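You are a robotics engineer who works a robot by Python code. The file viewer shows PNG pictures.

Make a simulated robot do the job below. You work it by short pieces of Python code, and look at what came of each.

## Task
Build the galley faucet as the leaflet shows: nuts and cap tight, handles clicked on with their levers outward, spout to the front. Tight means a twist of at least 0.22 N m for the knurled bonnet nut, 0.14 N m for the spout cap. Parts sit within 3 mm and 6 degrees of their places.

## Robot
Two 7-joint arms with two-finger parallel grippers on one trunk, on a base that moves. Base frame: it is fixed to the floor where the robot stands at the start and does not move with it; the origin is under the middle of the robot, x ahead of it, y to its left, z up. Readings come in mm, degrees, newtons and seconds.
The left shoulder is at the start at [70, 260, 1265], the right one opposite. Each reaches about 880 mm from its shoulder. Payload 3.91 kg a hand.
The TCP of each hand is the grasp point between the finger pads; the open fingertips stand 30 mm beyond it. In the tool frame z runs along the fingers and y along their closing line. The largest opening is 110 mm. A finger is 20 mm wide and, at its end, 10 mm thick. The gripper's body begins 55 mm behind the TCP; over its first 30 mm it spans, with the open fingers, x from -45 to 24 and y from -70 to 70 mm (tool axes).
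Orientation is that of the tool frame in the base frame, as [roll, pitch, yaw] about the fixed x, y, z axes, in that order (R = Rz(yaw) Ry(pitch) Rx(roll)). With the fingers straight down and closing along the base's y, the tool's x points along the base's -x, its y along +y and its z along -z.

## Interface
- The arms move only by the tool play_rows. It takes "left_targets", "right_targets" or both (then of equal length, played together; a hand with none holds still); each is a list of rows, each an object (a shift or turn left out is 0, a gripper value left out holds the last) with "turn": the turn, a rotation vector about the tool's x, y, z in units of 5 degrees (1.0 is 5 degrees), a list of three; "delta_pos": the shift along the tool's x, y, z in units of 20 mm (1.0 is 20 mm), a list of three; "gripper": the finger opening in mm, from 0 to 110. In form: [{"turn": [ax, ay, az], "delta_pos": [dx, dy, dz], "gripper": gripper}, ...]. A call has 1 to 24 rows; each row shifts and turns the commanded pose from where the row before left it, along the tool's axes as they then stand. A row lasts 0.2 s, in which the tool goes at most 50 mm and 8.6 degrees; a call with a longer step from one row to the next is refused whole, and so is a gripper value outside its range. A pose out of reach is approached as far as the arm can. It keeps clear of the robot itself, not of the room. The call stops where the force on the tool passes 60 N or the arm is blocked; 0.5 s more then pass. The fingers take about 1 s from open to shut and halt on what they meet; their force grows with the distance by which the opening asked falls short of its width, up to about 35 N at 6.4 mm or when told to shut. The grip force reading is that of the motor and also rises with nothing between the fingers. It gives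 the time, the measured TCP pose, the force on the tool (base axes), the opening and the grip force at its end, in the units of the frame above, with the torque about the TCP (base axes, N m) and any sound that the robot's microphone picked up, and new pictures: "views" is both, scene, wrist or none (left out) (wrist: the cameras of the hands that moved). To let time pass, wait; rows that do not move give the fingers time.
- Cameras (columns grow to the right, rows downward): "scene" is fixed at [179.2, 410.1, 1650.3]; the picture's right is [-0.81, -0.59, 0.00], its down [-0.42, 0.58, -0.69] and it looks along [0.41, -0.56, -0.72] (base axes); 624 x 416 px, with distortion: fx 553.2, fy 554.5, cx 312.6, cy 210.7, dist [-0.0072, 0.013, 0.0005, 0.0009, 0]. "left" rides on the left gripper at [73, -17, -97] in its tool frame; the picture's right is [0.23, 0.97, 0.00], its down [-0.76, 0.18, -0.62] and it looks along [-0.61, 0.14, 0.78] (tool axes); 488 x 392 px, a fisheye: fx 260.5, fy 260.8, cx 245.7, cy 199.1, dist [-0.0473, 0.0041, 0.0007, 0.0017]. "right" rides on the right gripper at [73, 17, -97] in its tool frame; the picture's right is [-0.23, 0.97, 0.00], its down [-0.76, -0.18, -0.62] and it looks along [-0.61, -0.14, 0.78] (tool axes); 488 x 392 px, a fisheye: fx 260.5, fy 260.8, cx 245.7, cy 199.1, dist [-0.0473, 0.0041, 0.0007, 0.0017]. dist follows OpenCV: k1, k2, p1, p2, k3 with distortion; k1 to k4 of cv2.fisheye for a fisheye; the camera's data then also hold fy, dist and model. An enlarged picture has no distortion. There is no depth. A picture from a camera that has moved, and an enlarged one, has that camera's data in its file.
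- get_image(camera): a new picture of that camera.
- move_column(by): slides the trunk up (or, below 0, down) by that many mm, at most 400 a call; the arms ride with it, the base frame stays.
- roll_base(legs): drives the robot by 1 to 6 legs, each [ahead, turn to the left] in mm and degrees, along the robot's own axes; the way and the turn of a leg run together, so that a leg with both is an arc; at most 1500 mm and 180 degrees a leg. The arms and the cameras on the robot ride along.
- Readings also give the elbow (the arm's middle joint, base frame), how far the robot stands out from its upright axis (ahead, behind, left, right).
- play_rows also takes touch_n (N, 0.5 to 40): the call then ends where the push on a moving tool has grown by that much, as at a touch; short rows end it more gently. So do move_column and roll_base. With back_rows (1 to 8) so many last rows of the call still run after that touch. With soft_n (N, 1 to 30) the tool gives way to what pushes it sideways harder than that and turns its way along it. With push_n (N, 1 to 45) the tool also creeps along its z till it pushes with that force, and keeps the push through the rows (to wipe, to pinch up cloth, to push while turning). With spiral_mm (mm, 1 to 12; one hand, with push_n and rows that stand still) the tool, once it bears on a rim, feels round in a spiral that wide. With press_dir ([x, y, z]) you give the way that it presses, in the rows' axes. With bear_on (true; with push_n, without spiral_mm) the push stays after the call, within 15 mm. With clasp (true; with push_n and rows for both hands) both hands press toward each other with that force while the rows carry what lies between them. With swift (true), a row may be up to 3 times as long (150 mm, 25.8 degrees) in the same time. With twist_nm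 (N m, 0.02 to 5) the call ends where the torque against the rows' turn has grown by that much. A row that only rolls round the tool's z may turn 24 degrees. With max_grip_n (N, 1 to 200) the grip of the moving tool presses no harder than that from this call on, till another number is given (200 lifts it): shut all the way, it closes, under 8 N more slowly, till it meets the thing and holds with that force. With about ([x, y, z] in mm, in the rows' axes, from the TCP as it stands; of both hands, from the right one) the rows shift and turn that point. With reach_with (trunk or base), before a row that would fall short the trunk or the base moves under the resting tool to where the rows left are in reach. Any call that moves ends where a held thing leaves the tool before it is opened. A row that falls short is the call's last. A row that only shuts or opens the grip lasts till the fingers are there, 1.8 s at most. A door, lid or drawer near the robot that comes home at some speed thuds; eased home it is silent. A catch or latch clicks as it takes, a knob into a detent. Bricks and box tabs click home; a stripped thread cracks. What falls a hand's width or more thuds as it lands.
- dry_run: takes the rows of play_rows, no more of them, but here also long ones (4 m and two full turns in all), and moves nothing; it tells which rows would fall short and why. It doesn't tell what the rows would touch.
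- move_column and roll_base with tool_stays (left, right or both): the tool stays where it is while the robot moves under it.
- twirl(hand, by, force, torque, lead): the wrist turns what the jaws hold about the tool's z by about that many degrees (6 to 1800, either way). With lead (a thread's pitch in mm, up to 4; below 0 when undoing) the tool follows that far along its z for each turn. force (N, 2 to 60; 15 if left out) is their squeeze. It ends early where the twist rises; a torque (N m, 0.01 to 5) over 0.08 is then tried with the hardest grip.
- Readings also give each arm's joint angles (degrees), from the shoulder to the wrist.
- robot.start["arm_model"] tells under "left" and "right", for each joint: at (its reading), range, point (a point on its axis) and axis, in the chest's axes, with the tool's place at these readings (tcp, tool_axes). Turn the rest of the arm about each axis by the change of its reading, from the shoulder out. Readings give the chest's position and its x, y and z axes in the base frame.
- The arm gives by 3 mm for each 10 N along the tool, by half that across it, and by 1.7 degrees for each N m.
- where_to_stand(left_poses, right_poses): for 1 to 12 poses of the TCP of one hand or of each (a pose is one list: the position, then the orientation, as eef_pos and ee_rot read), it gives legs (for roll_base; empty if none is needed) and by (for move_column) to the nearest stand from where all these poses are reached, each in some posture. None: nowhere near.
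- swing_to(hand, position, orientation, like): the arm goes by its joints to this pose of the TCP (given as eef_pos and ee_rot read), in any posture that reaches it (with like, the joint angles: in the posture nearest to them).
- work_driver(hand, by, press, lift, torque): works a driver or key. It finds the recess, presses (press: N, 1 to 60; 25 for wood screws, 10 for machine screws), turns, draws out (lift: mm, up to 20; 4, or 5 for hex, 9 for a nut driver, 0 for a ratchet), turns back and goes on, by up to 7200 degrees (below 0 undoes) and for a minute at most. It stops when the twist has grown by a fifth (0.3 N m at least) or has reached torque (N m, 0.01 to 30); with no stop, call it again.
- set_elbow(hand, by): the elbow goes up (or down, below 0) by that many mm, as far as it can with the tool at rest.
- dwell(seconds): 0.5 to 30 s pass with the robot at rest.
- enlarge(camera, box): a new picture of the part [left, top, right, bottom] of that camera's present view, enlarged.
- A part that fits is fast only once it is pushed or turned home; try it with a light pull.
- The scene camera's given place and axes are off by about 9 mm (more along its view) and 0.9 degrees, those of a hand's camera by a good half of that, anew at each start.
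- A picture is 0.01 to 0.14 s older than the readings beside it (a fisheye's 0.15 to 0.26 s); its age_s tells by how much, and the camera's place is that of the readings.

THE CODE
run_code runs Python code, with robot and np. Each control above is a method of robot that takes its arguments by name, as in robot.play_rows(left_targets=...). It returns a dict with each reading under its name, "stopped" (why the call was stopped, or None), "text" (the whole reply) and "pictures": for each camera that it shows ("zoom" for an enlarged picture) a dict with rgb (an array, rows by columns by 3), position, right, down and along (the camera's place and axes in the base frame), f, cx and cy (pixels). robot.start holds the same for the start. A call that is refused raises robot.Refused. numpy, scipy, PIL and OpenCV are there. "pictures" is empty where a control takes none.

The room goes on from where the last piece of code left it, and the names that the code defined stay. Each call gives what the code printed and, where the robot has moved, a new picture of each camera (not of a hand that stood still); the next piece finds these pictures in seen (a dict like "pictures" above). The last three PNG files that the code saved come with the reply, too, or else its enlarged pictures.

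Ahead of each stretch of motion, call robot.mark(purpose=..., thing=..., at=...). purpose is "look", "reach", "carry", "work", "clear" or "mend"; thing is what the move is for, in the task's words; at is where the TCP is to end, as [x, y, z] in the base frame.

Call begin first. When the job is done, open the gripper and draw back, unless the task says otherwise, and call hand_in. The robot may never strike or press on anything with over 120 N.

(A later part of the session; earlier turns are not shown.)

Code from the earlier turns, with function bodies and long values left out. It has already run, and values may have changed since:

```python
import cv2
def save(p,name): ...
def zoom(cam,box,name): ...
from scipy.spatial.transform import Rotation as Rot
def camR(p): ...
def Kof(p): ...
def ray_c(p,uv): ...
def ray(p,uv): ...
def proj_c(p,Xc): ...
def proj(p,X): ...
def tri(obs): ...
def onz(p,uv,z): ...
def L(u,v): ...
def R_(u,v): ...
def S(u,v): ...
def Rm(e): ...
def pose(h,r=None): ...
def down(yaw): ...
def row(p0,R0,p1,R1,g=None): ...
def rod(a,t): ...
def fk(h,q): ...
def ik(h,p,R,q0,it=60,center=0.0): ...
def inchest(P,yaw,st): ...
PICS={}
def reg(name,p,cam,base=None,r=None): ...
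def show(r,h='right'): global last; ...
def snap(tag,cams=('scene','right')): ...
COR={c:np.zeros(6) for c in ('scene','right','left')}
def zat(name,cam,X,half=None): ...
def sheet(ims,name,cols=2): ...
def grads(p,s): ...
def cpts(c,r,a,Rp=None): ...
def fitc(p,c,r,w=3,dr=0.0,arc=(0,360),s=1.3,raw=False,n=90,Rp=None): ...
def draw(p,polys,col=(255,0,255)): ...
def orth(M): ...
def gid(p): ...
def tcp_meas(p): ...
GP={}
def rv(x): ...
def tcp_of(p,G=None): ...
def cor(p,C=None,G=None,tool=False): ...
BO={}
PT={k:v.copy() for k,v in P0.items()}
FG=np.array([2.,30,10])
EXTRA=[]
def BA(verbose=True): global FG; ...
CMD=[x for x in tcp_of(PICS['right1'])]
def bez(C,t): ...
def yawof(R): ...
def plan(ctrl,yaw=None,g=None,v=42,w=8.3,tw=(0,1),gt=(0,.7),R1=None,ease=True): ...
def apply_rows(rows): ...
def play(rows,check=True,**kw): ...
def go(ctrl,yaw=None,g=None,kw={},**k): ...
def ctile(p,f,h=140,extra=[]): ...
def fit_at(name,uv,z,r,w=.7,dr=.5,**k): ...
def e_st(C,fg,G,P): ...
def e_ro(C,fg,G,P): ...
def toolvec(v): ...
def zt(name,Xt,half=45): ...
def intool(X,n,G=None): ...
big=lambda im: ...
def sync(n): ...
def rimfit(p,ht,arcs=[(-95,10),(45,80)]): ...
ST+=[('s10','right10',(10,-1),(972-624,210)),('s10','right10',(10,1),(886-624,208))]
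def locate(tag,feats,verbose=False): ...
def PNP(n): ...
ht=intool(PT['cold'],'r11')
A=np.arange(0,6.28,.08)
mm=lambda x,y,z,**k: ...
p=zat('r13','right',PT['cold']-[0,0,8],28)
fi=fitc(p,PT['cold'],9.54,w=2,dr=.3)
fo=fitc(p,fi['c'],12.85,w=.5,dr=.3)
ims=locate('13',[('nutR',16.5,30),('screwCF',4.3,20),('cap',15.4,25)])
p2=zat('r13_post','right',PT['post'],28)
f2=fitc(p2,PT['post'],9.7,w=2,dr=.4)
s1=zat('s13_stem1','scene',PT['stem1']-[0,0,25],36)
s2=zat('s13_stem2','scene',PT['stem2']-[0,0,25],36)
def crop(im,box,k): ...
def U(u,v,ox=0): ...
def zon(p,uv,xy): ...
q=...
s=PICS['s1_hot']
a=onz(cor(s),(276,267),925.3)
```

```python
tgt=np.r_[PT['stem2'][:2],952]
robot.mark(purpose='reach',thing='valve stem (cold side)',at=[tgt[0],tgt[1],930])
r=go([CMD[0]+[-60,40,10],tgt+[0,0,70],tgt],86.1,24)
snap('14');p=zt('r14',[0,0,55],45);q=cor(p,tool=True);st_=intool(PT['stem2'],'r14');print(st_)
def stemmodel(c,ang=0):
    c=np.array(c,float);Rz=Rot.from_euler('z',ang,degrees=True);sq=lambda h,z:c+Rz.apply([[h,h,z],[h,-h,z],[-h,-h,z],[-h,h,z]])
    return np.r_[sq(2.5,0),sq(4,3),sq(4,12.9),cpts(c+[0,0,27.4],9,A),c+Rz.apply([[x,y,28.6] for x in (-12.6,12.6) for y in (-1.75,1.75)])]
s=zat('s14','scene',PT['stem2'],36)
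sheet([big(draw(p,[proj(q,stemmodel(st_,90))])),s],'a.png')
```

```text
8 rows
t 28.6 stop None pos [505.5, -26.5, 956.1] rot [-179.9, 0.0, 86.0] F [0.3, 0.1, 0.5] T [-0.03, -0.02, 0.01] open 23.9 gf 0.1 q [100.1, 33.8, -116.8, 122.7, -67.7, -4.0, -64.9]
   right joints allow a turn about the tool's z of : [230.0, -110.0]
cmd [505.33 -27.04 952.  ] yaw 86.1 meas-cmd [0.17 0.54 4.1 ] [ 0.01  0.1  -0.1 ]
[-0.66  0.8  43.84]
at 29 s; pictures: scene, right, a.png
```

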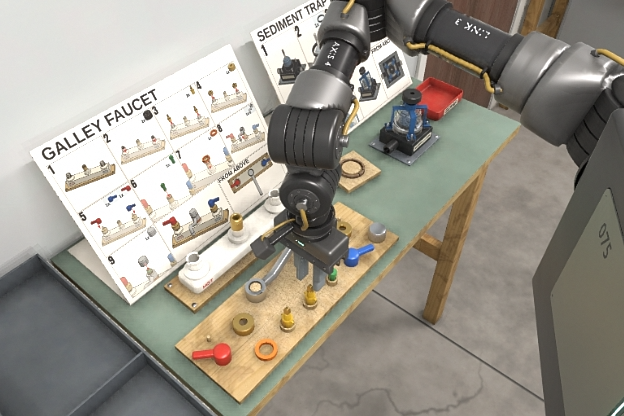

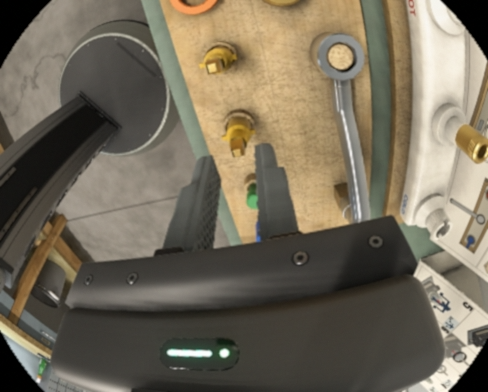

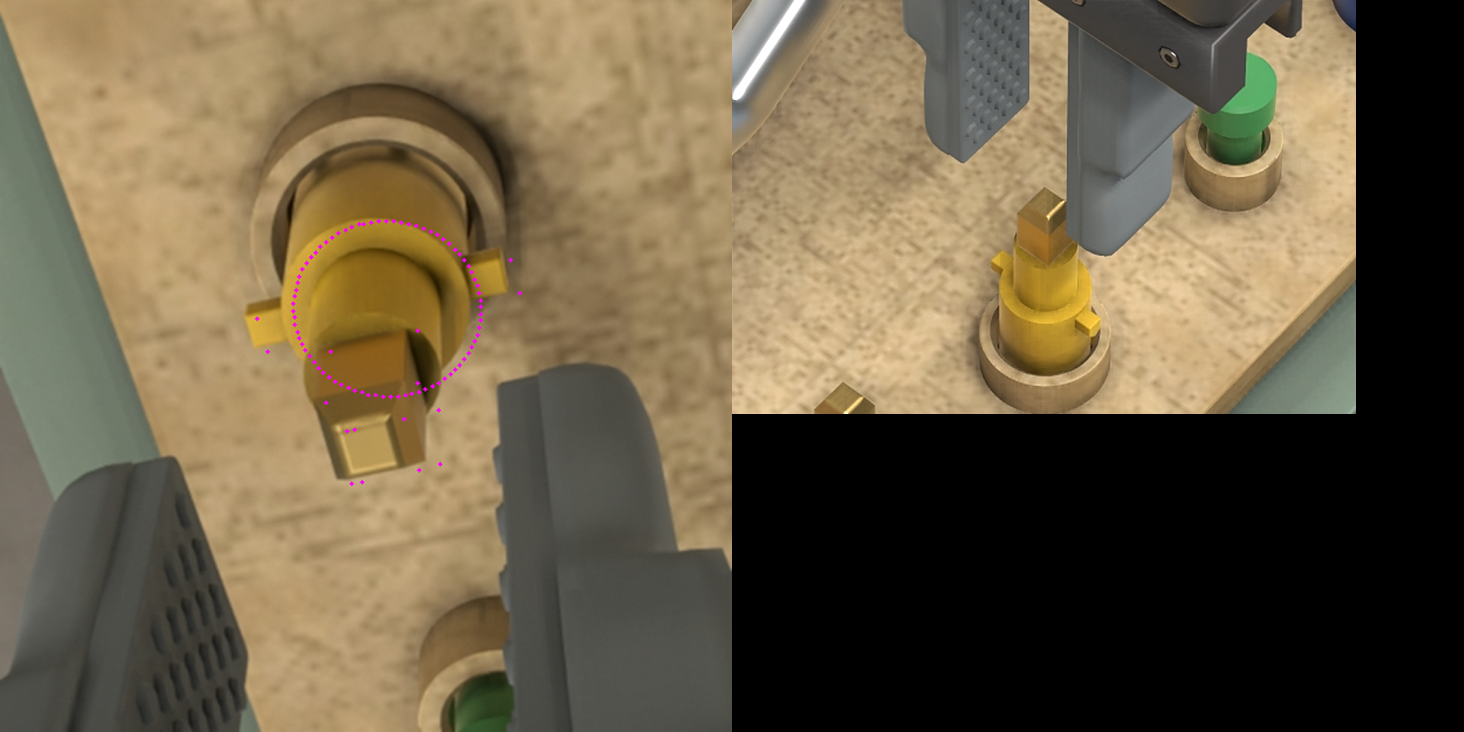

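```python
BO[('r14','stem2')]=(np.array([368.5,446.5])/1.5,2);BO[('s13_stem2','stem2')]=(U(905,219,600),1);BO[('s13_stem1','stem1')]=(U(297,210),1)
ST+=[('s14','right14',(10,1),(963-732,163)),('s14','right14',(-10,1),(1029-732,103))]
ims=locate('14',[('hub',17.7,32)])
BA();st_=intool(PT['stem2'],'r14');print(st_,tcp_of(PICS['r14'])[0],PT['stem2'])
f=fitc(cor(PICS['r14'],tool=True),st_+[0,0,27.4],9,w=1.5,raw=True,arc=(-75,75));print(f['c'])
sync('r14')
r=go([CMD[0]+toolvec([st_[0],st_[1],10]),CMD[0]+toolvec([st_[0],st_[1],st_[2]-18.4])],v=12)
r=play([{'gripper':0}],check=False,max_grip_n=25)
snap('15');p=zt('r15',[0,0,45],45);q=cor(p,tool=True)
sheet([big(draw(p,[proj(q,stemmodel([0,0,18.4],90))])),zat('s15','scene',PT['stem2']-[0,0,15],30)],'a.png')
```

```text
cost 70.3 n 387 {'scene': array([-4.62, -1.63, -3.57,  0.28, -0.03, -0.41]), 'right': array([ 5.06,  0.48, -9.53, -0.13, -0.19,  0.56]), 'left': array([ 0.33, -0.09,  1.02, -0.33, -0.06, -0.03])} FG [ 0.86 30.07  9.79]
right cam in tool [  77.57   23.49 -105.06]
[ 0.19  0.2  42.31] [504.98 -26.75 955.02] [505.13 -26.58 912.71]
[ 0.34 -0.07 69.71]
2 rows
t 29.5 stop None pos [505.1, -26.6, 930.5] rot [-179.9, 0.1, 86.3] F [-0.9, 0.1, -0.1] T [0.03, -0.04, -0.02] open 23.9 gf 0.1 q [96.9, 33.6, -117.7, 120.7, -66.5, -6.8, -66.9]
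   right joints allow a turn about the tool's z of : [240.0, -100.0]
cmd [505.19 -26.58 931.11] yaw 86.1 meas-cmd [-0.09 -0.02 -0.61] [-0.09  0.11  0.2 ]
t 30.7 stop None pos [505.6, -26.2, 930.7] rot [-179.9, -0.1, 86.0] F [-0.4, 0.4, 1.2] T [-0.04, 0.01, -0.02] open 7.2 gf 27.1 q [96.9, 33.6, -117.6, 120.6, -66.5, -6.7, -66.7]
   left_mean force : [-0.15, 0.12, -0.07]
   right_mean force : [0.27, -0.22, 0.8]
   right joints allow a turn about the tool's z of : [240.0, -100.0]
cmd [505.19 -26.58 931.11] yaw 86.1 meas-cmd [ 0.41  0.38 -0.41] [ 0.11  0.09 -0.1 ]
at 31 s; pictures: scene, right, a.png
```

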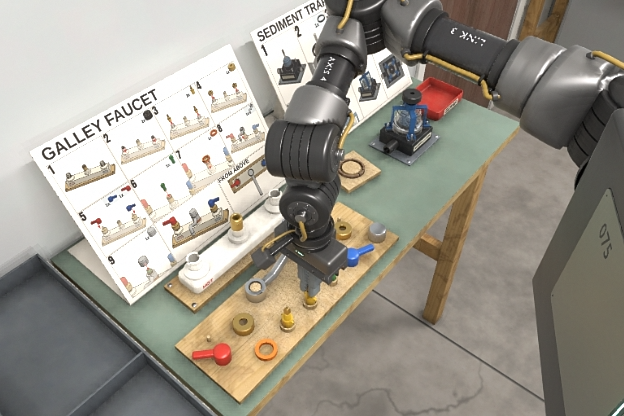

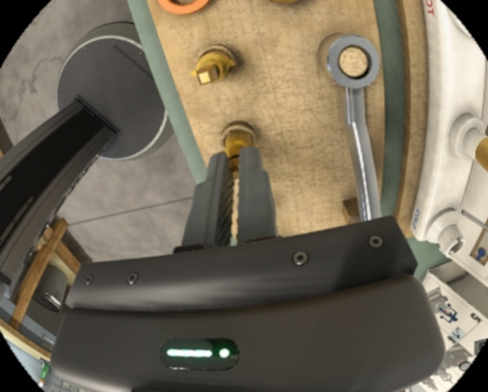

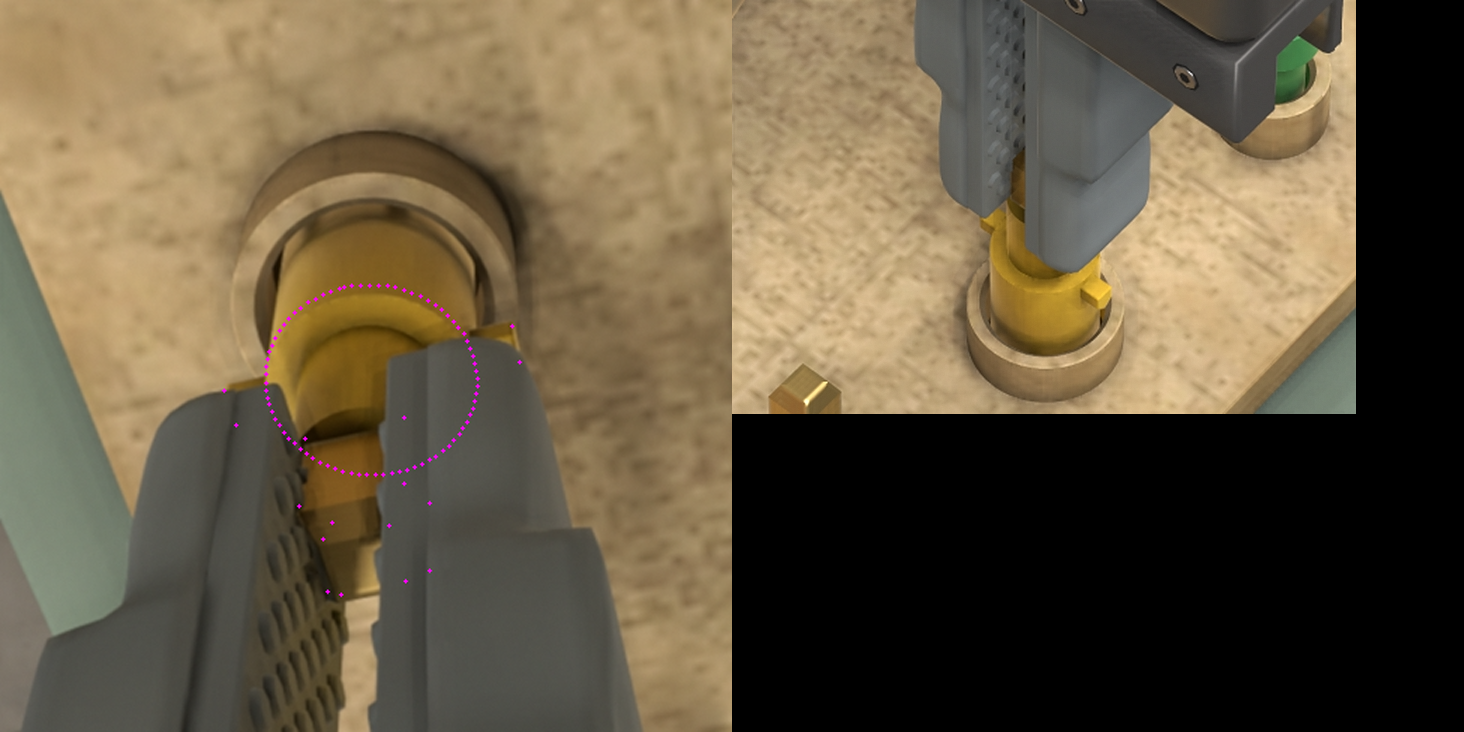

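```python
def spout_top():
    return tri([(cor(PICS['scene1']),(160+571/4,180+197/4)),(cor(PICS['right1']),(189,160))])
print(spout_top())
tgt=np.r_[PT['cold'][:2],1004]
rows,Q,Rs=plan([CMD[0]+[0,0,130],CMD[0]+[10,-8,130],tgt+[0,0,70],tgt],-3.5,tw=(.17,.95),v=36)
print(Q)
```

```text
(array([ 575.06, -105.05,  928.59]), array([5.49, 5.49]))
[[ 505.23  -26.61  942.99]
 [ 505.79  -27.03  966.73]
 [ 508.14  -28.78  992.67]
 [ 514.77  -33.62 1017.36]
 [ 528.53  -43.59 1036.91]
 [ 547.53  -57.28 1048.22]
 [ 568.28  -72.19 1053.44]
 [ 589.47  -87.39 1054.86]
 [ 610.67 -102.57 1053.44]
 [ 631.63 -117.57 1049.29]
 [ 651.95 -132.09 1041.7 ]
 [ 670.15 -145.08 1028.45]
 [ 678.57 -151.09 1013.18]
 [ 679.72 -151.91 1004.  ]]
at 31 s; pictures: none, as the robot has not moved
```

```python
robot.mark(purpose='carry',thing='valve stem (cold side)',at=[tgt[0],tgt[1],971])
r=play(rows)
snap('16');p=zt('r16',[0,0,62],36);q=cor(p,tool=True);ht=intool(PT['cold'],'r16');print(ht)
s=zat('s16','scene',PT['cold']+[0,0,15],32)
sheet([big(draw(p,[proj(q,cpts(ht,12.9,A)),proj(q,cpts([0,0,70.1],9,A))])),big(s['rgb'])[:,100:800]],'a.png')
```

```text
t 34.2 stop None pos [679.6, -153.3, 1003.9] rot [-179.9, -0.2, -3.6] F [0.0, 0.0, 0.1] T [-0.03, 0.01, -0.01] open 7.2 gf 26.0 q [108.0, 48.6, -121.9, 92.1, -71.3, 10.9, -19.2]
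   right joints allow a turn about the tool's z of : [190.0, -160.0]
cmd [ 679.72 -151.91 1004.  ] yaw -3.5 meas-cmd [-0.12 -1.39 -0.1 ] [ 0.09 -0.21 -0.1 ]
[ 0.22 -0.23 78.18]
at 34 s; pictures: scene, right, a.png
```

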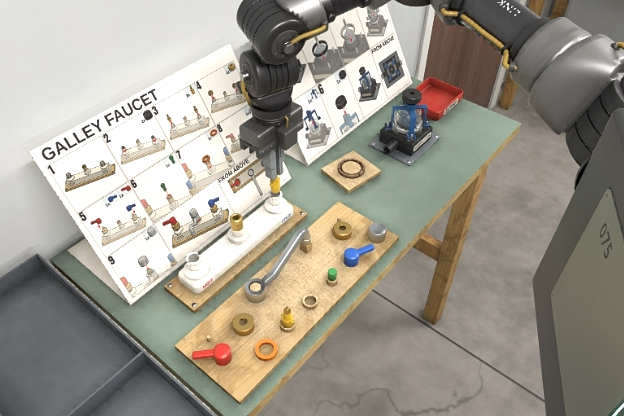

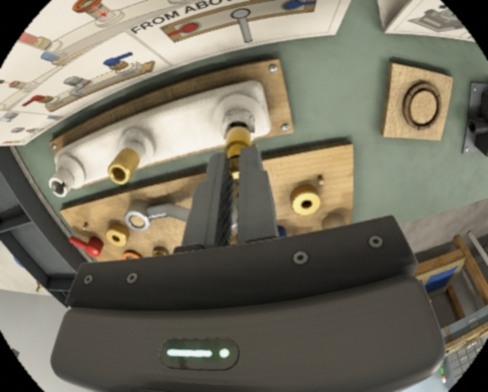

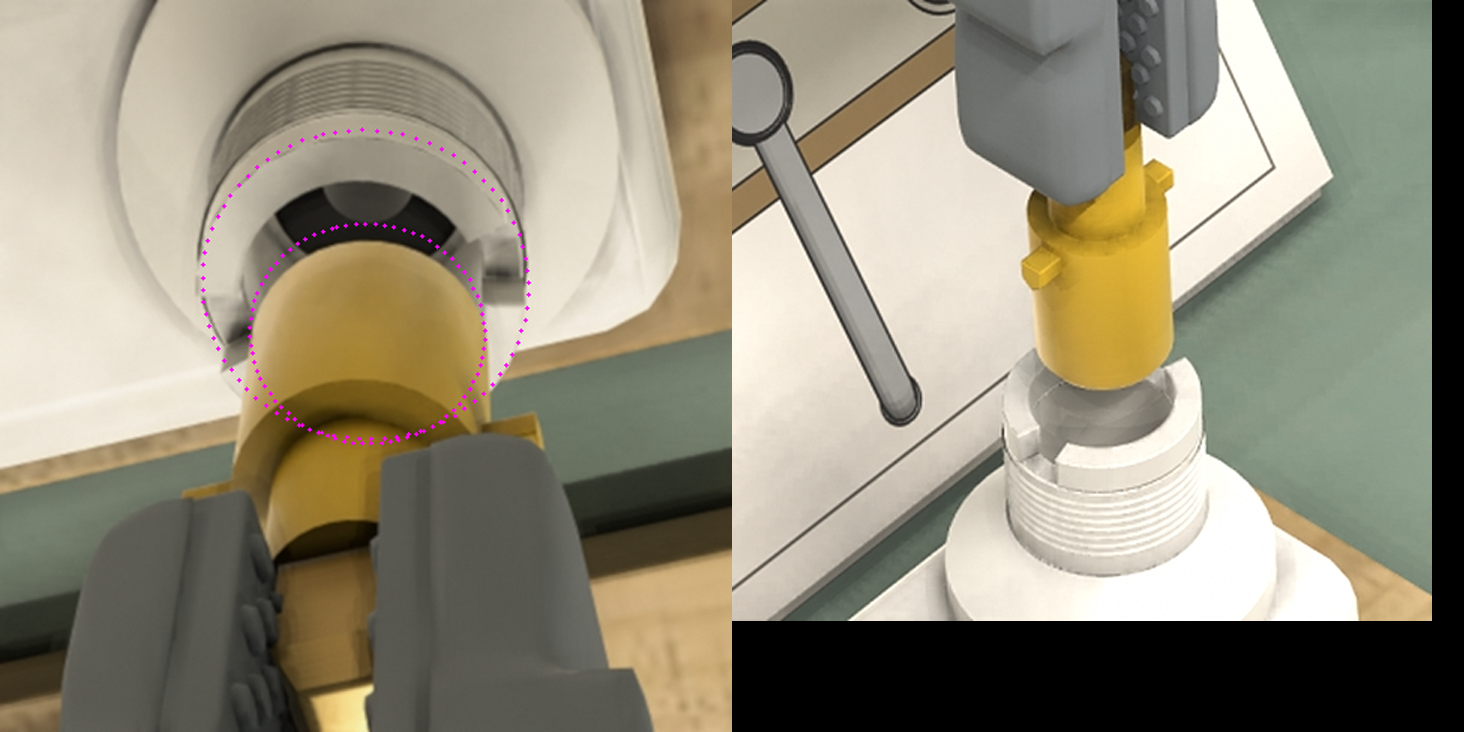

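```python
fi,fo=rimfit(p,ht,[(-65,0),(0,65)])
BO[('r16','cold')]=((fi['uv']+fo['uv'])/2,1.5)
ST+=[('s16','right16',(-10,1),((1122-732+100)/1.5,184/1.5)),('s16','right16',(-10,-1),((1172-732+100)/1.5,137/1.5))][1:]
ims=locate('16',[('nutR',16.5,25),('screwCF',4.3,20),('hot',9.54,20),('hub',17.7,25)])
BA();ht=intool(PT['cold'],'r16');print('rim',ht)
q=cor(p,tool=True);x,R=tcp_of(p)
fb=fitc(q,[-.8,0,69],9,w=1.5,raw=True,arc=(-90,70));ft=fitc(q,[-.5,0,45.5],9,w=1,raw=True,arc=(-60,50))
gb=fitc(s,x+R@[-.8,0,69],9,w=1.5,arc=(60,200));gt=fitc(s,x+R@[-.5,0,45.5],9,w=1,arc=(115,215))
for a,b in ((fb,gb),(ft,gt)):
    X,e=tri([(cor(p),a['uv']),(cor(s),b['uv'])]);print(a['c'],intool(b['c'],'r16'),'tri',intool(X,'r16'),e)
sheet([big(draw(p,[fi,fo,fb,ft])),big(draw(s,[gb,gt]))[:,100:800]],'a.png');sheet(ims,'b.png',4)
```

```text
rim [-0.29 -0.81 78.18] [-0.16 -0.71 78.18]
cost 112.1 n 405 {'scene': array([-6.61, -2.  , -2.89,  0.25,  0.08, -0.51]), 'right': array([ 5.16,  0.58, -8.99, -0.03, -0.24,  0.5 ]), 'left': array([ 0.22, -0.25,  1.39, -0.29, -0.06, -0.04])} FG [ 0.78 30.07  9.89]
right cam in tool [  77.14   23.49 -104.7 ]
 out right0 red [1.58 2.55]
 out r5_stems green [-0.02  2.64]
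rim [ 0.06 -0.86 77.75]
[-0.75 -0.19 69.  ] [ 0.4   0.25 69.  ] tri [-0.21 -0.17 68.23] [0.2 0.2]
[-0.57 -0.18 45.5 ] [ 0.47  0.44 45.5 ] tri [-0.07 -0.07 44.77] [0.11 0.11]
at 34 s; pictures: a.png, b.png
```

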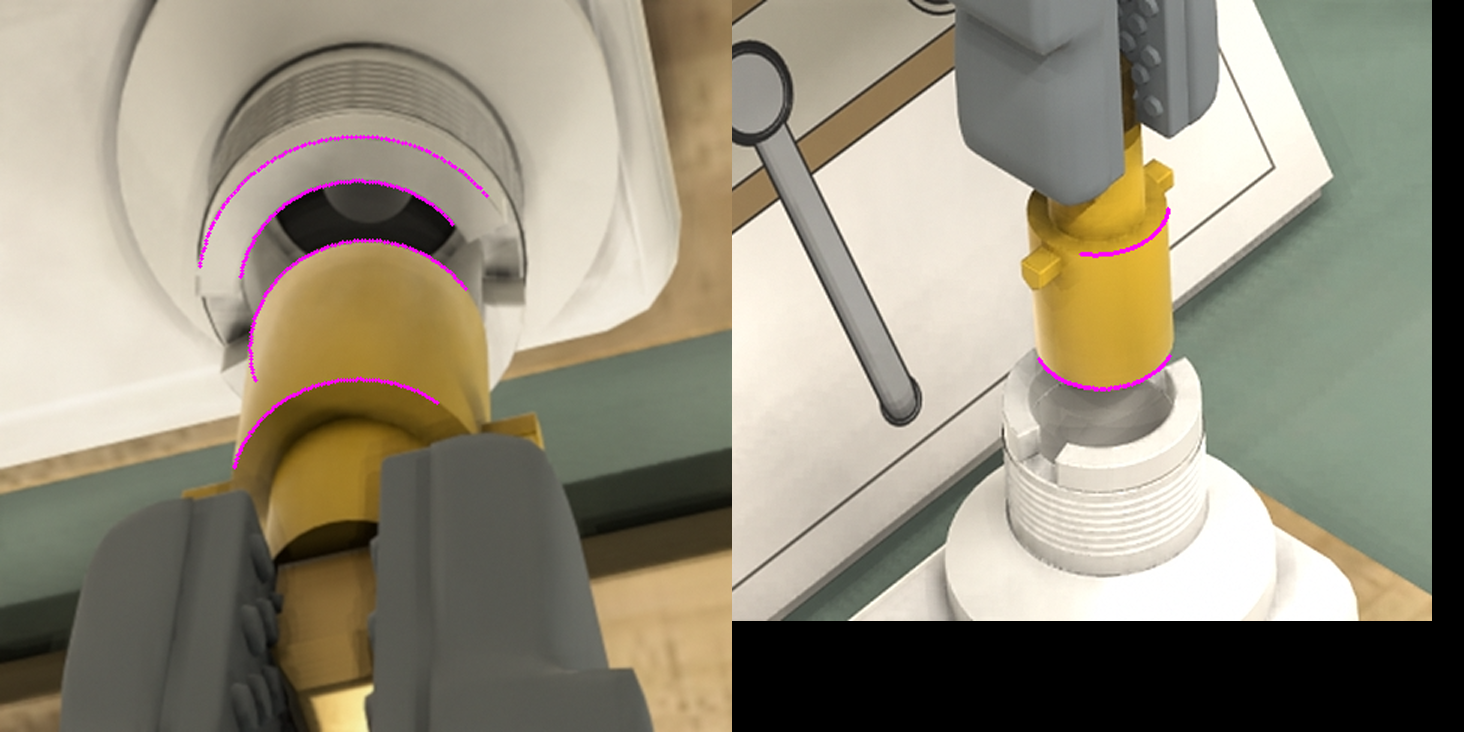

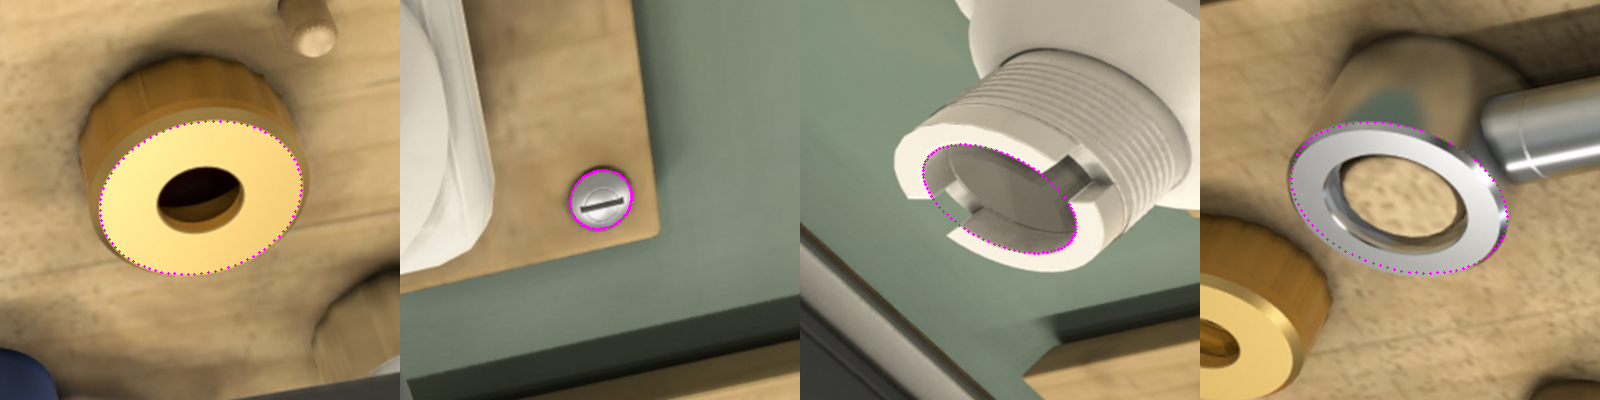

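```python
print(e_st(COR,FG,GP,PT)[-6:])
gi=fitc(s,PT['cold'],9.6,w=1.5,arc=(60,200));X,e=tri([(cor(p),fi['uv']),(cor(s),gi['uv'])]);print(intool(X,'r16'),e,intool(gi['c'],'r16'))
sync('r16')
a=CMD[0]+toolvec([.25,-.65,5]);b=CMD[0]+toolvec([.25,-.65,34.5])
r=go([a,a,b],v=6,kw=dict(touch_n=6))
snap('17');p=zt('r17',[0,0,45],36);s=zat('s17','scene',PT['cold']+[0,0,8],30)
sheet([big(p['rgb']),big(s['rgb'])[:,100:800]],'a.png')
```

```text
[ -0.76  -1.03   0.15  -2.8  -14.74  11.74]
[ 0.09 -0.91 77.98] [0.16 0.16] [-0.05 -1.19 77.75]
8 rows
t 36.2 stop None pos [681.3, -153.0, 970.7] rot [179.8, -0.4, -3.6] F [1.6, -0.6, 4.4] T [-0.12, -0.09, 0.01] open 7.2 gf 26.9 q [103.8, 48.2, -122.0, 90.9, -68.3, 8.5, -19.5]
   right joints allow a turn about the tool's z of : [190.0, -160.0]
cmd [ 679.51 -152.37  968.51] yaw -3.5 meas-cmd [ 1.79 -0.63  2.19] [-0.22 -0.39 -0.1 ]
at 36 s; pictures: scene, right, a.png
```

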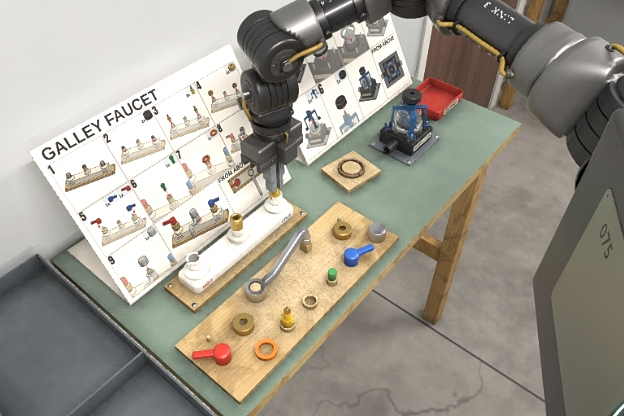

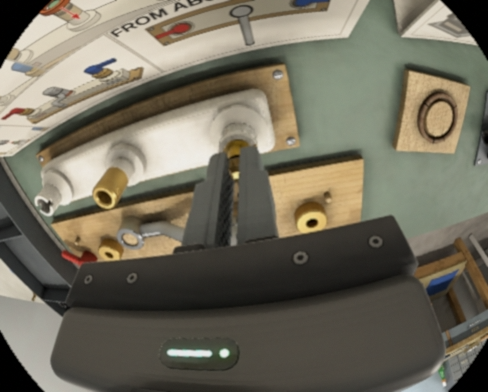

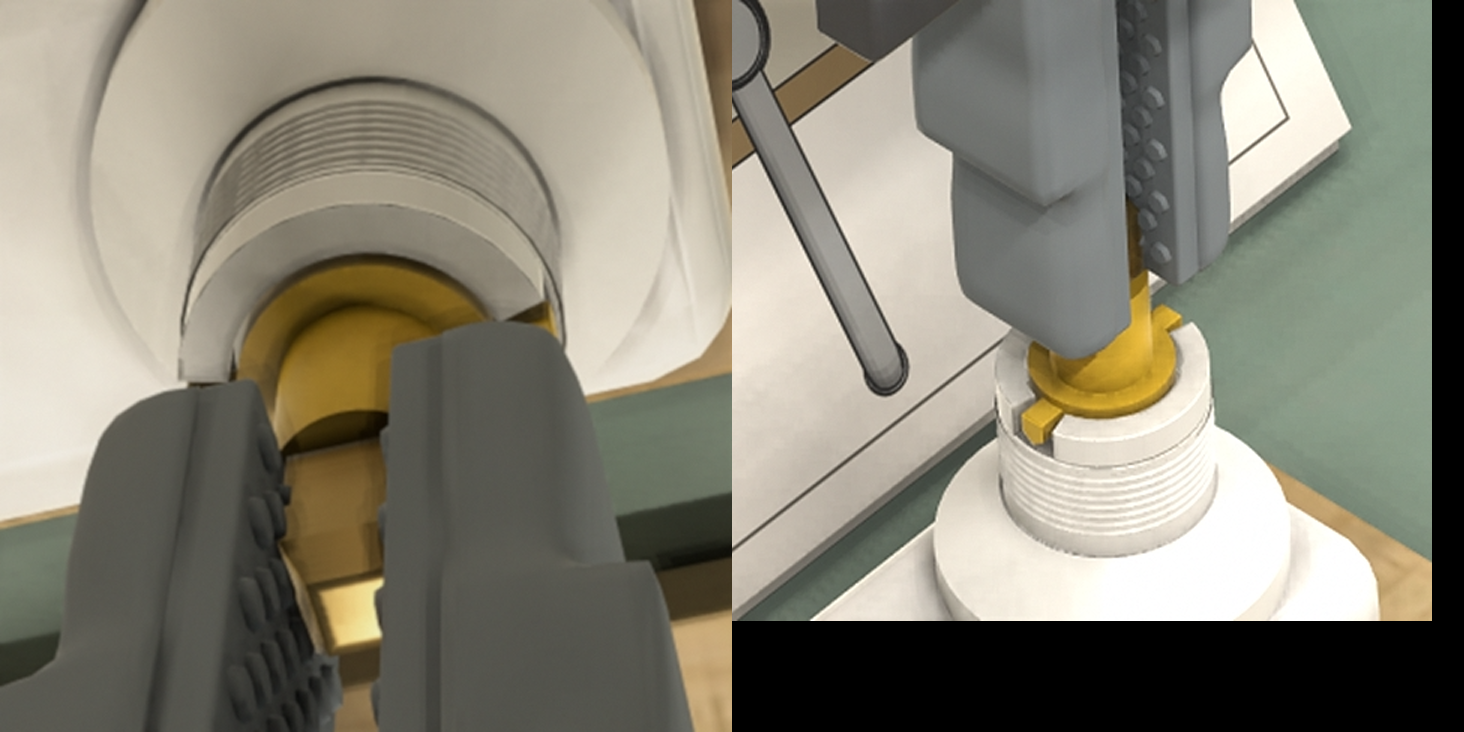

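```python
ST.pop();BA();print(PT['cold'],PT['hot'],PT['stem1'])
robot.mark(purpose='clear',thing='valve stem (cold side)',at=(CMD[0]+[0,0,25]).tolist())
r=play([{'gripper':24}],check=False)
tgt=np.r_[PT['stem1'][:2],950]
robot.mark(purpose='reach',thing='valve stem (hot side)',at=[tgt[0],tgt[1],930])
rows,Q,Rs=plan([CMD[0]+[0,0,75],CMD[0]+[-20,20,60],tgt+[0,0,90],tgt],-3.9,v=40);print(Q)
r=play(rows)
snap('18');p=zt('r18',[0,0,55],45);q=cor(p,tool=True);st_=intool(PT['stem1'],'r18');print(st_)
s=zat('s18','scene',PT['stem1'],36)
sheet([big(draw(p,[proj(q,stemmodel(st_,0))])),s],'a.png');sheet([zat('s18c','scene',PT['cold']+[0,0,8],26)],'b.png',1)
```

```text
cost 73.7 n 403 {'scene': array([-4.57, -2.05, -3.72,  0.26, -0.04, -0.43]), 'right': array([ 5.14,  0.65, -9.48, -0.06, -0.22,  0.53]), 'left': array([ 0.35, -0.05,  0.97, -0.32, -0.05, -0.04])} FG [ 0.87 30.08  9.78]
right cam in tool [  77.38   23.53 -105.12]
 out right0 red [1.49 2.53]
[ 679.77 -151.92  925.54] [692.3   51.64 925.61] [508.8   31.02 912.81]
t 37.4 stop None pos [681.8, -153.2, 970.4] rot [-180.0, -0.2, -3.5] F [-0.5, -0.7, -0.1] T [0.03, -0.03, -0.02] open 23.7 gf 0.0 q [103.8, 48.2, -122.0, 90.8, -68.3, 8.7, -19.6]
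   left_mean force : [0.11, 0.03, 0.2]
   right_mean force : [-0.27, -0.06, 0.06]
   right joints allow a turn about the tool's z of : [190.0, -160.0]
cmd [ 679.51 -152.37  968.51] yaw -3.5 meas-cmd [ 2.29 -0.83  1.89] [-0.01 -0.2  -0.  ]
[[ 678.91 -151.75  985.68]
 [ 667.95 -140.25 1014.87]
 [ 643.34 -114.02 1025.48]
 [ 617.55  -86.37 1026.42]
 [ 591.89  -58.76 1023.16]
 [ 566.58  -31.47 1016.36]
 [ 542.09   -5.01 1004.97]
 [ 520.18   18.69  985.57]
 [ 510.15   29.56  963.32]
 [ 508.8    31.02  950.  ]]
t 39.9 stop None pos [509.0, 31.1, 952.0] rot [-179.8, -0.1, -4.2] F [0.2, 0.7, 0.2] T [-0.01, -0.03, -0.05] open 23.7 gf 0.1 q [99.1, 25.2, -116.1, 114.6, -66.3, -1.6, 26.3]
   right joints allow a turn about the tool's z of : [140.0, -200.0]
cmd [508.8   31.02 950.  ] yaw -3.9 meas-cmd [0.2  0.08 2.  ] [ 0.19 -0.11 -0.3 ]
[ 0.26  0.79 38.35]
at 40 s; pictures: scene, right, a.png, b.png
```

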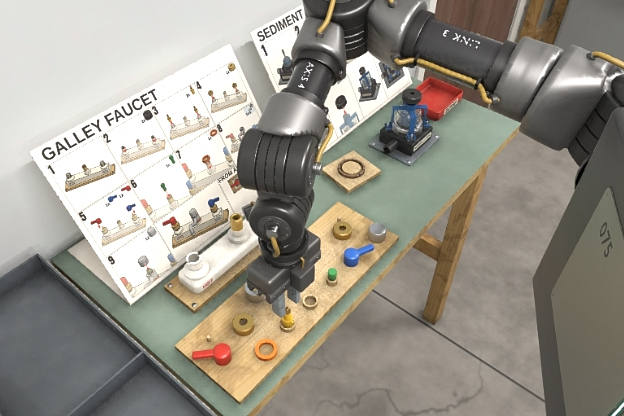

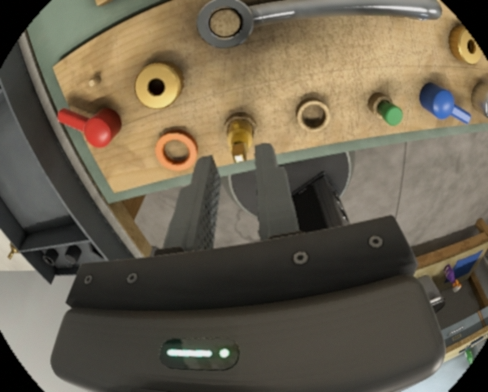

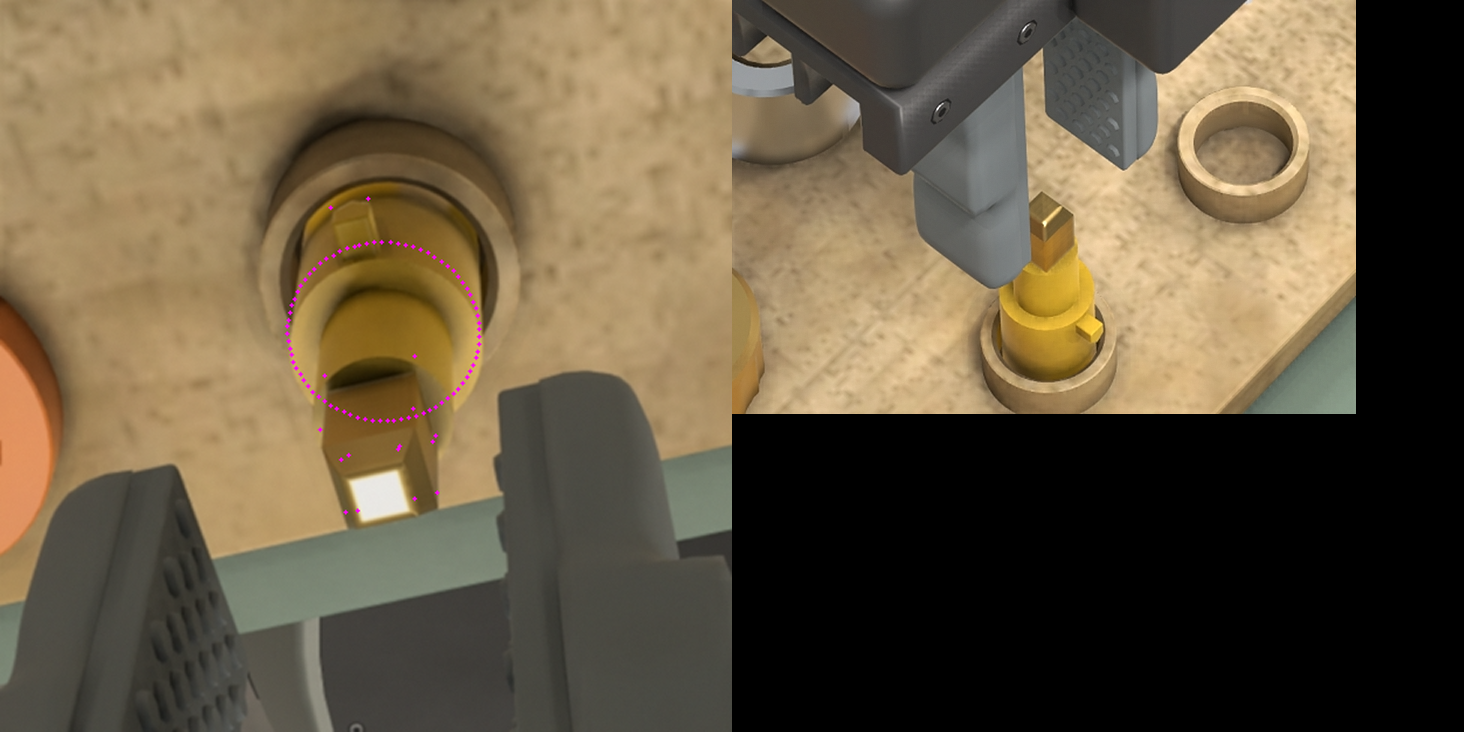

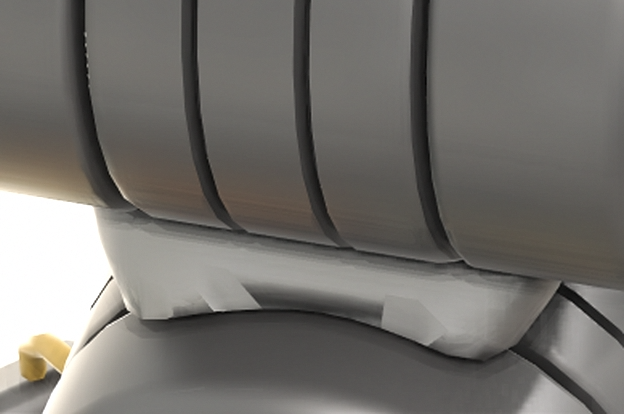

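```python
BO[('r18','stem1')]=(np.array([380,496])/1.5,2)
ims=locate('18',[('hub',17.7,36),('nutL',16.5,36),('nutR',16.5,24),('green',7.3,22)])
p=zat('r18_ring','right',PT['ring'],36);f=fitc(p,PT['ring'],18,w=2.5,dr=.6,arc=(100,330));print('ring',f['c'],f['r']);ims.append(ctile(p,f,200));BO[('r18_ring','ring')]=(f['uv'],2.5)
pr=zat('r18_red','right',PT['red']+[10,8,0],45);pb=zat('r18_blue','right',PT['blue']+[-5,-12,0],36);ps=zat('r18_sp','right',[595,-70,905],75)
BA();st_=intool(PT['stem1'],'r18');print(st_,tcp_of(PICS['r18'])[0],PT['stem1'])
sheet(ims,'a.png',3);sheet([draw(pr,[proj(cor(pr),PT['red'])]),draw(pb,[proj(cor(pb),PT['blue'])]),ps],'b.png',3)
sync('r18')
r=go([CMD[0]+toolvec([st_[0],st_[1],8]),CMD[0]+toolvec([st_[0],st_[1],st_[2]-18.2])],v=10)
r=play([{'gripper':0}],check=False,max_grip_n=25)
snap('19');p=zt('r19',[0,0,45],45);q=cor(p,tool=True)
sheet([big(draw(p,[proj(q,stemmodel([0,0,17.8],0))])),zat('s19','scene',PT['stem1']-[0,0,15],30)],'c.png')
```

```text
ring [506.65  88.99 868.54] 17.934466676730924
cost 76.9 n 421 {'scene': array([-4.36, -2.91, -4.06,  0.21, -0.05, -0.46]), 'right': array([ 5.13,  0.63, -9.53, -0.06, -0.21,  0.51]), 'left': array([ 0.4 ,  0.02,  0.76, -0.31, -0.05, -0.04])} FG [ 0.87 30.09  9.8 ]
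right cam in tool [  77.44   23.53 -105.15]
 out right0 red [1.49 2.55]
 out r5_stems green [-0.68  2.57]
[-0.43  0.8  36.87] [509.01  31.74 950.11] [508.56  31.12 913.24]
2 rows
t 40.7 stop None pos [507.9, 32.5, 931.0] rot [-179.8, -0.1, -4.1] F [-0.5, 0.3, 0.2] T [0.05, 0.0, -0.04] open 23.7 gf 0.0 q [96.6, 24.9, -116.8, 113.0, -65.3, -3.7, 25.1]
   right joints allow a turn about the tool's z of : [150.0, -200.0]
cmd [508.53  30.97 931.44] yaw -3.9 meas-cmd [-0.63  1.53 -0.44] [ 0.19 -0.11 -0.2 ]
t 41.9 stop None pos [507.7, 32.2, 931.4] rot [-179.8, -0.1, -4.2] F [-0.8, -0.5, 0.0] T [0.0, 0.02, 0.02] open 7.1 gf 27.5 q [96.6, 24.9, -116.8, 113.1, -65.4, -3.7, 25.1]
   left_mean force : [-0.01, -0.04, 0.04]
   right_mean force : [0.07, -0.17, 0.28]
   right joints allow a turn about the tool's z of : [150.0, -200.0]
cmd [508.53  30.97 931.44] yaw -3.9 meas-cmd [-0.83  1.23 -0.04] [ 0.19 -0.11 -0.3 ]
at 42 s; pictures: scene, right, a.png, b.png, c.png
```

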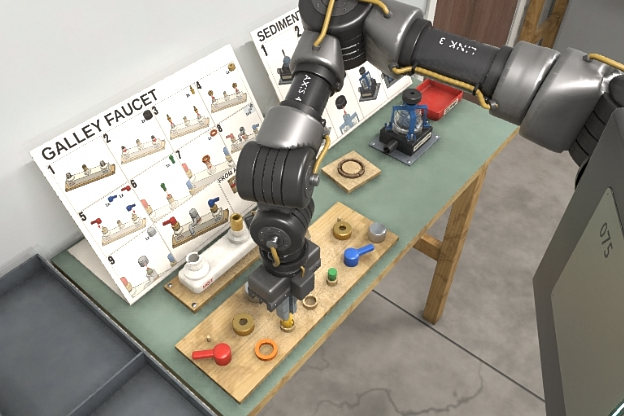

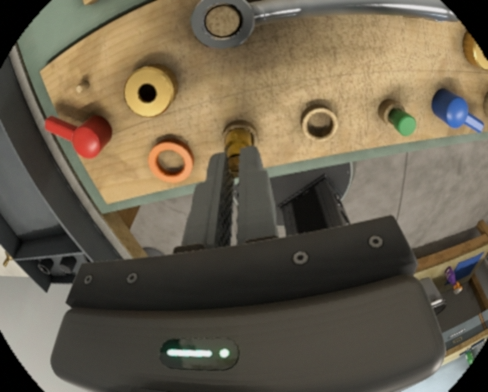

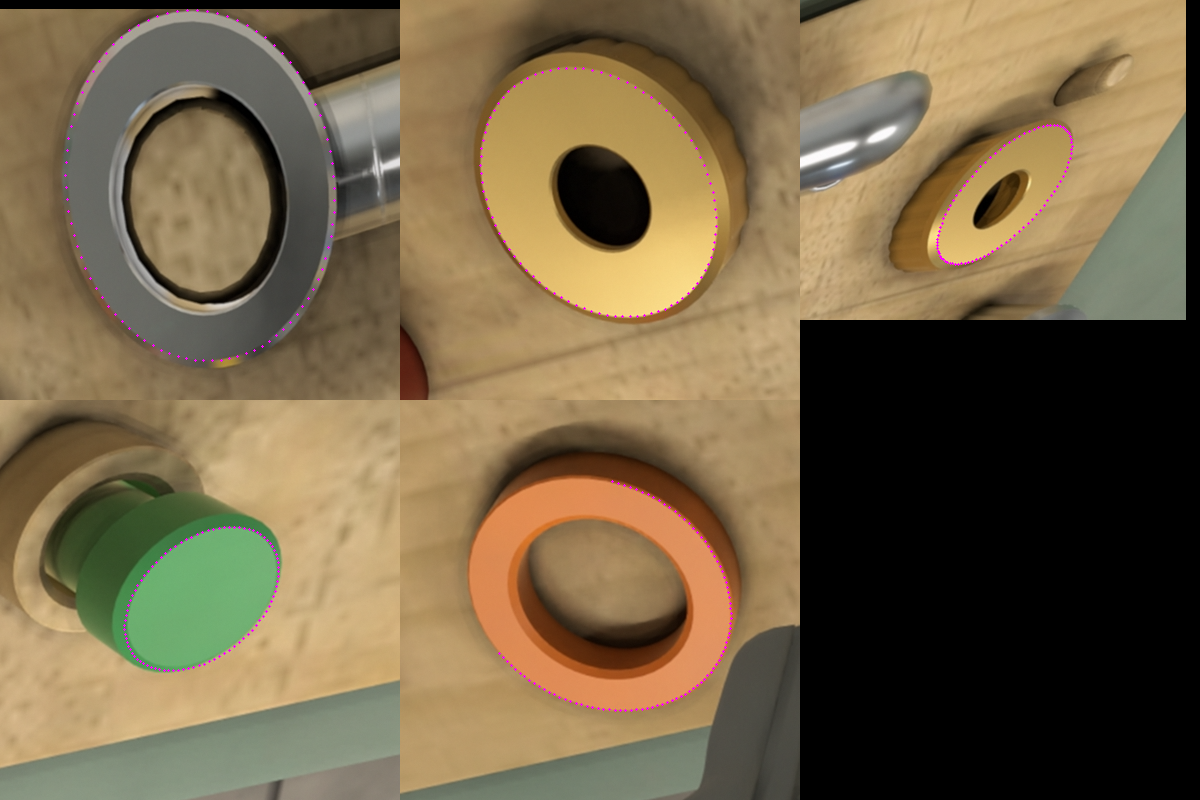

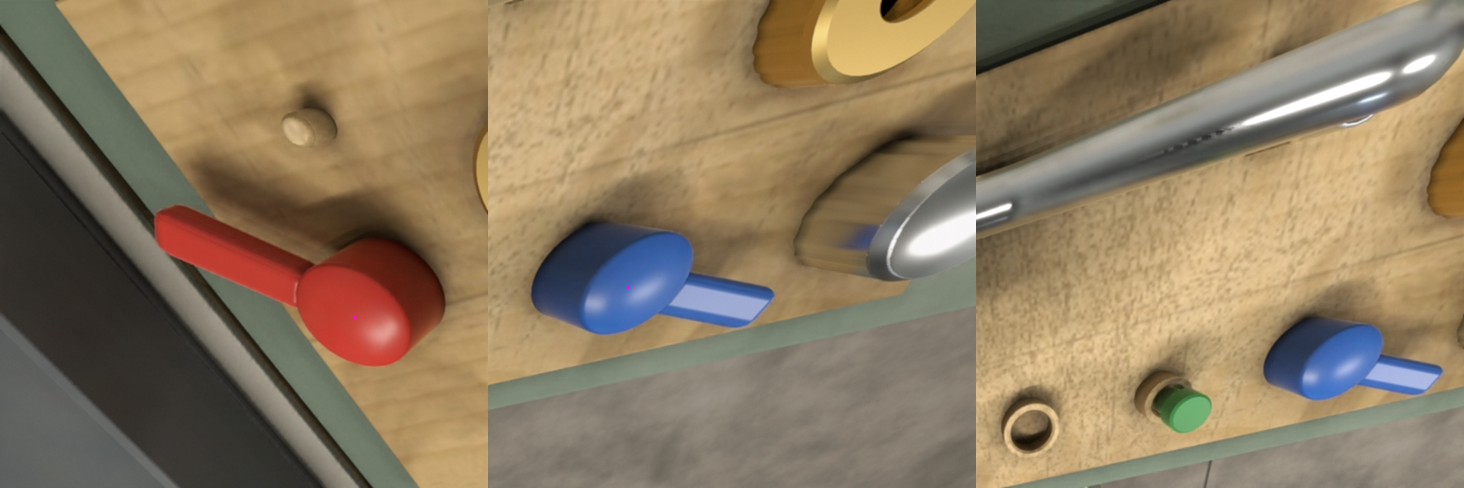

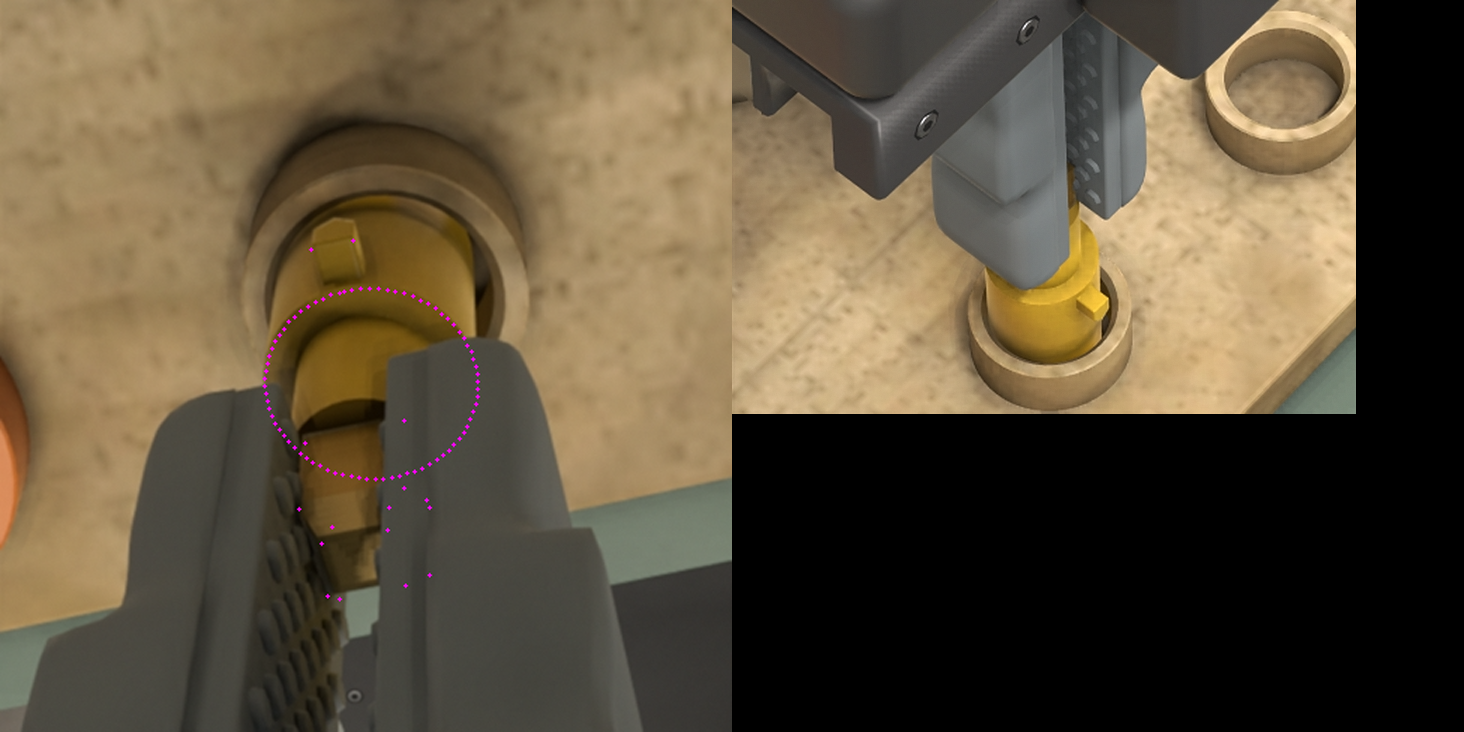

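```python
tgt=np.r_[PT['hot'][:2],1003]
robot.mark(purpose='carry',thing='valve stem (hot side)',at=[tgt[0],tgt[1],971])
r=go([CMD[0]+[0,0,110],CMD[0]+[10,0,110],tgt+[0,0,60],tgt],86.5,tw=(.17,.95),v=36)
snap('20');p=zt('r20',[0,0,62],36);q=cor(p,tool=True);ht=intool(PT['hot'],'r20');print(ht)
s=zat('s20','scene',PT['hot']+[0,0,15],32)
fi,fo=rimfit(p,ht,[(-85,-22),(22,75)])
BO[('r20','hot')]=((fi['uv']+fo['uv'])/2,1.5)
ims=locate('20',[('nutL',16.5,25),('screwHF',4.3,20),('screwHB',4.3,20),('hub',17.7,25)])
PNP('r20');ht=intool(PT['hot'],'r20');print('rim',ht)
def stemtri(p,s,n):
    q=cor(p,tool=True);x,R=tcp_of(p)
    fb=fitc(q,[0,0,68.5],9,w=1.5,raw=True,arc=[(-90,-25),(20,70)]);ft=fitc(q,[0,0,45],9,w=1,raw=True,arc=[(-70,-20),(15,50)])
    gb=fitc(s,x+R@[0,0,68.5],9,w=2,arc=(70,210));gt=fitc(s,x+R@[0,0,45],9,w=1.5,arc=(115,175))
    for a,b in ((fb,gb),(ft,gt)):
        X,e=tri([(cor(p),a['uv']),(cor(s),b['uv'])]);print(a['c'],intool(b['c'],n),'tri',intool(X,n),e)
    return [fb,ft],[gb,gt]
F,G_=stemtri(p,s,'r20')
gi=fitc(s,PT['hot'],9.6,w=1.5,arc=(100,220));X,e=tri([(cor(p),fi['uv']),(cor(s),gi['uv'])]);print('rim tri',intool(X,'r20'),e)
sheet([big(draw(p,[fi,fo]+F)),big(draw(s,G_+[gi]))[:,100:800]],'a.png')
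```

```text
14 rows
t 45.2 stop None pos [693.0, 52.2, 1003.7] rot [-180.0, -0.1, 86.4] F [0.0, 0.3, 0.5] T [-0.03, 0.03, 0.02] open 7.1 gf 27.4 q [105.0, 18.0, -127.0, 71.3, -63.3, 23.5, -97.1]
   right joints allow a turn about the tool's z of : [280.0, -80.0]
cmd [ 692.23   51.67 1003.  ] yaw 86.5 meas-cmd [0.77 0.53 0.7 ] [ 0.1  -0.01 -0.1 ]
[-0.61  0.02 77.77]
rim [-0.63  0.19 77.77] [-0.28 -0.12 77.77]
pnp [ 692.21   52.2  1003.74] res [ 0.33  0.65 -0.59 -1.3  -0.02 -0.46 -0.24  0.86  0.2  -0.28]
rim [-0.69  0.03 78.02]
[ 0.44  0.07 68.5 ] [ 0.22 -0.52 68.5 ] tri [-0.07  0.05 69.36] [0.16 0.16]
[ 0.57 -0.04 45.  ] [-1.16  1.6  45.  ] tri [ 0.34  0.25 43.67] [0.82 0.82]
rim tri [-0.77  0.25 78.23] [0.12 0.12]
at 45 s; pictures: scene, right, a.png
```

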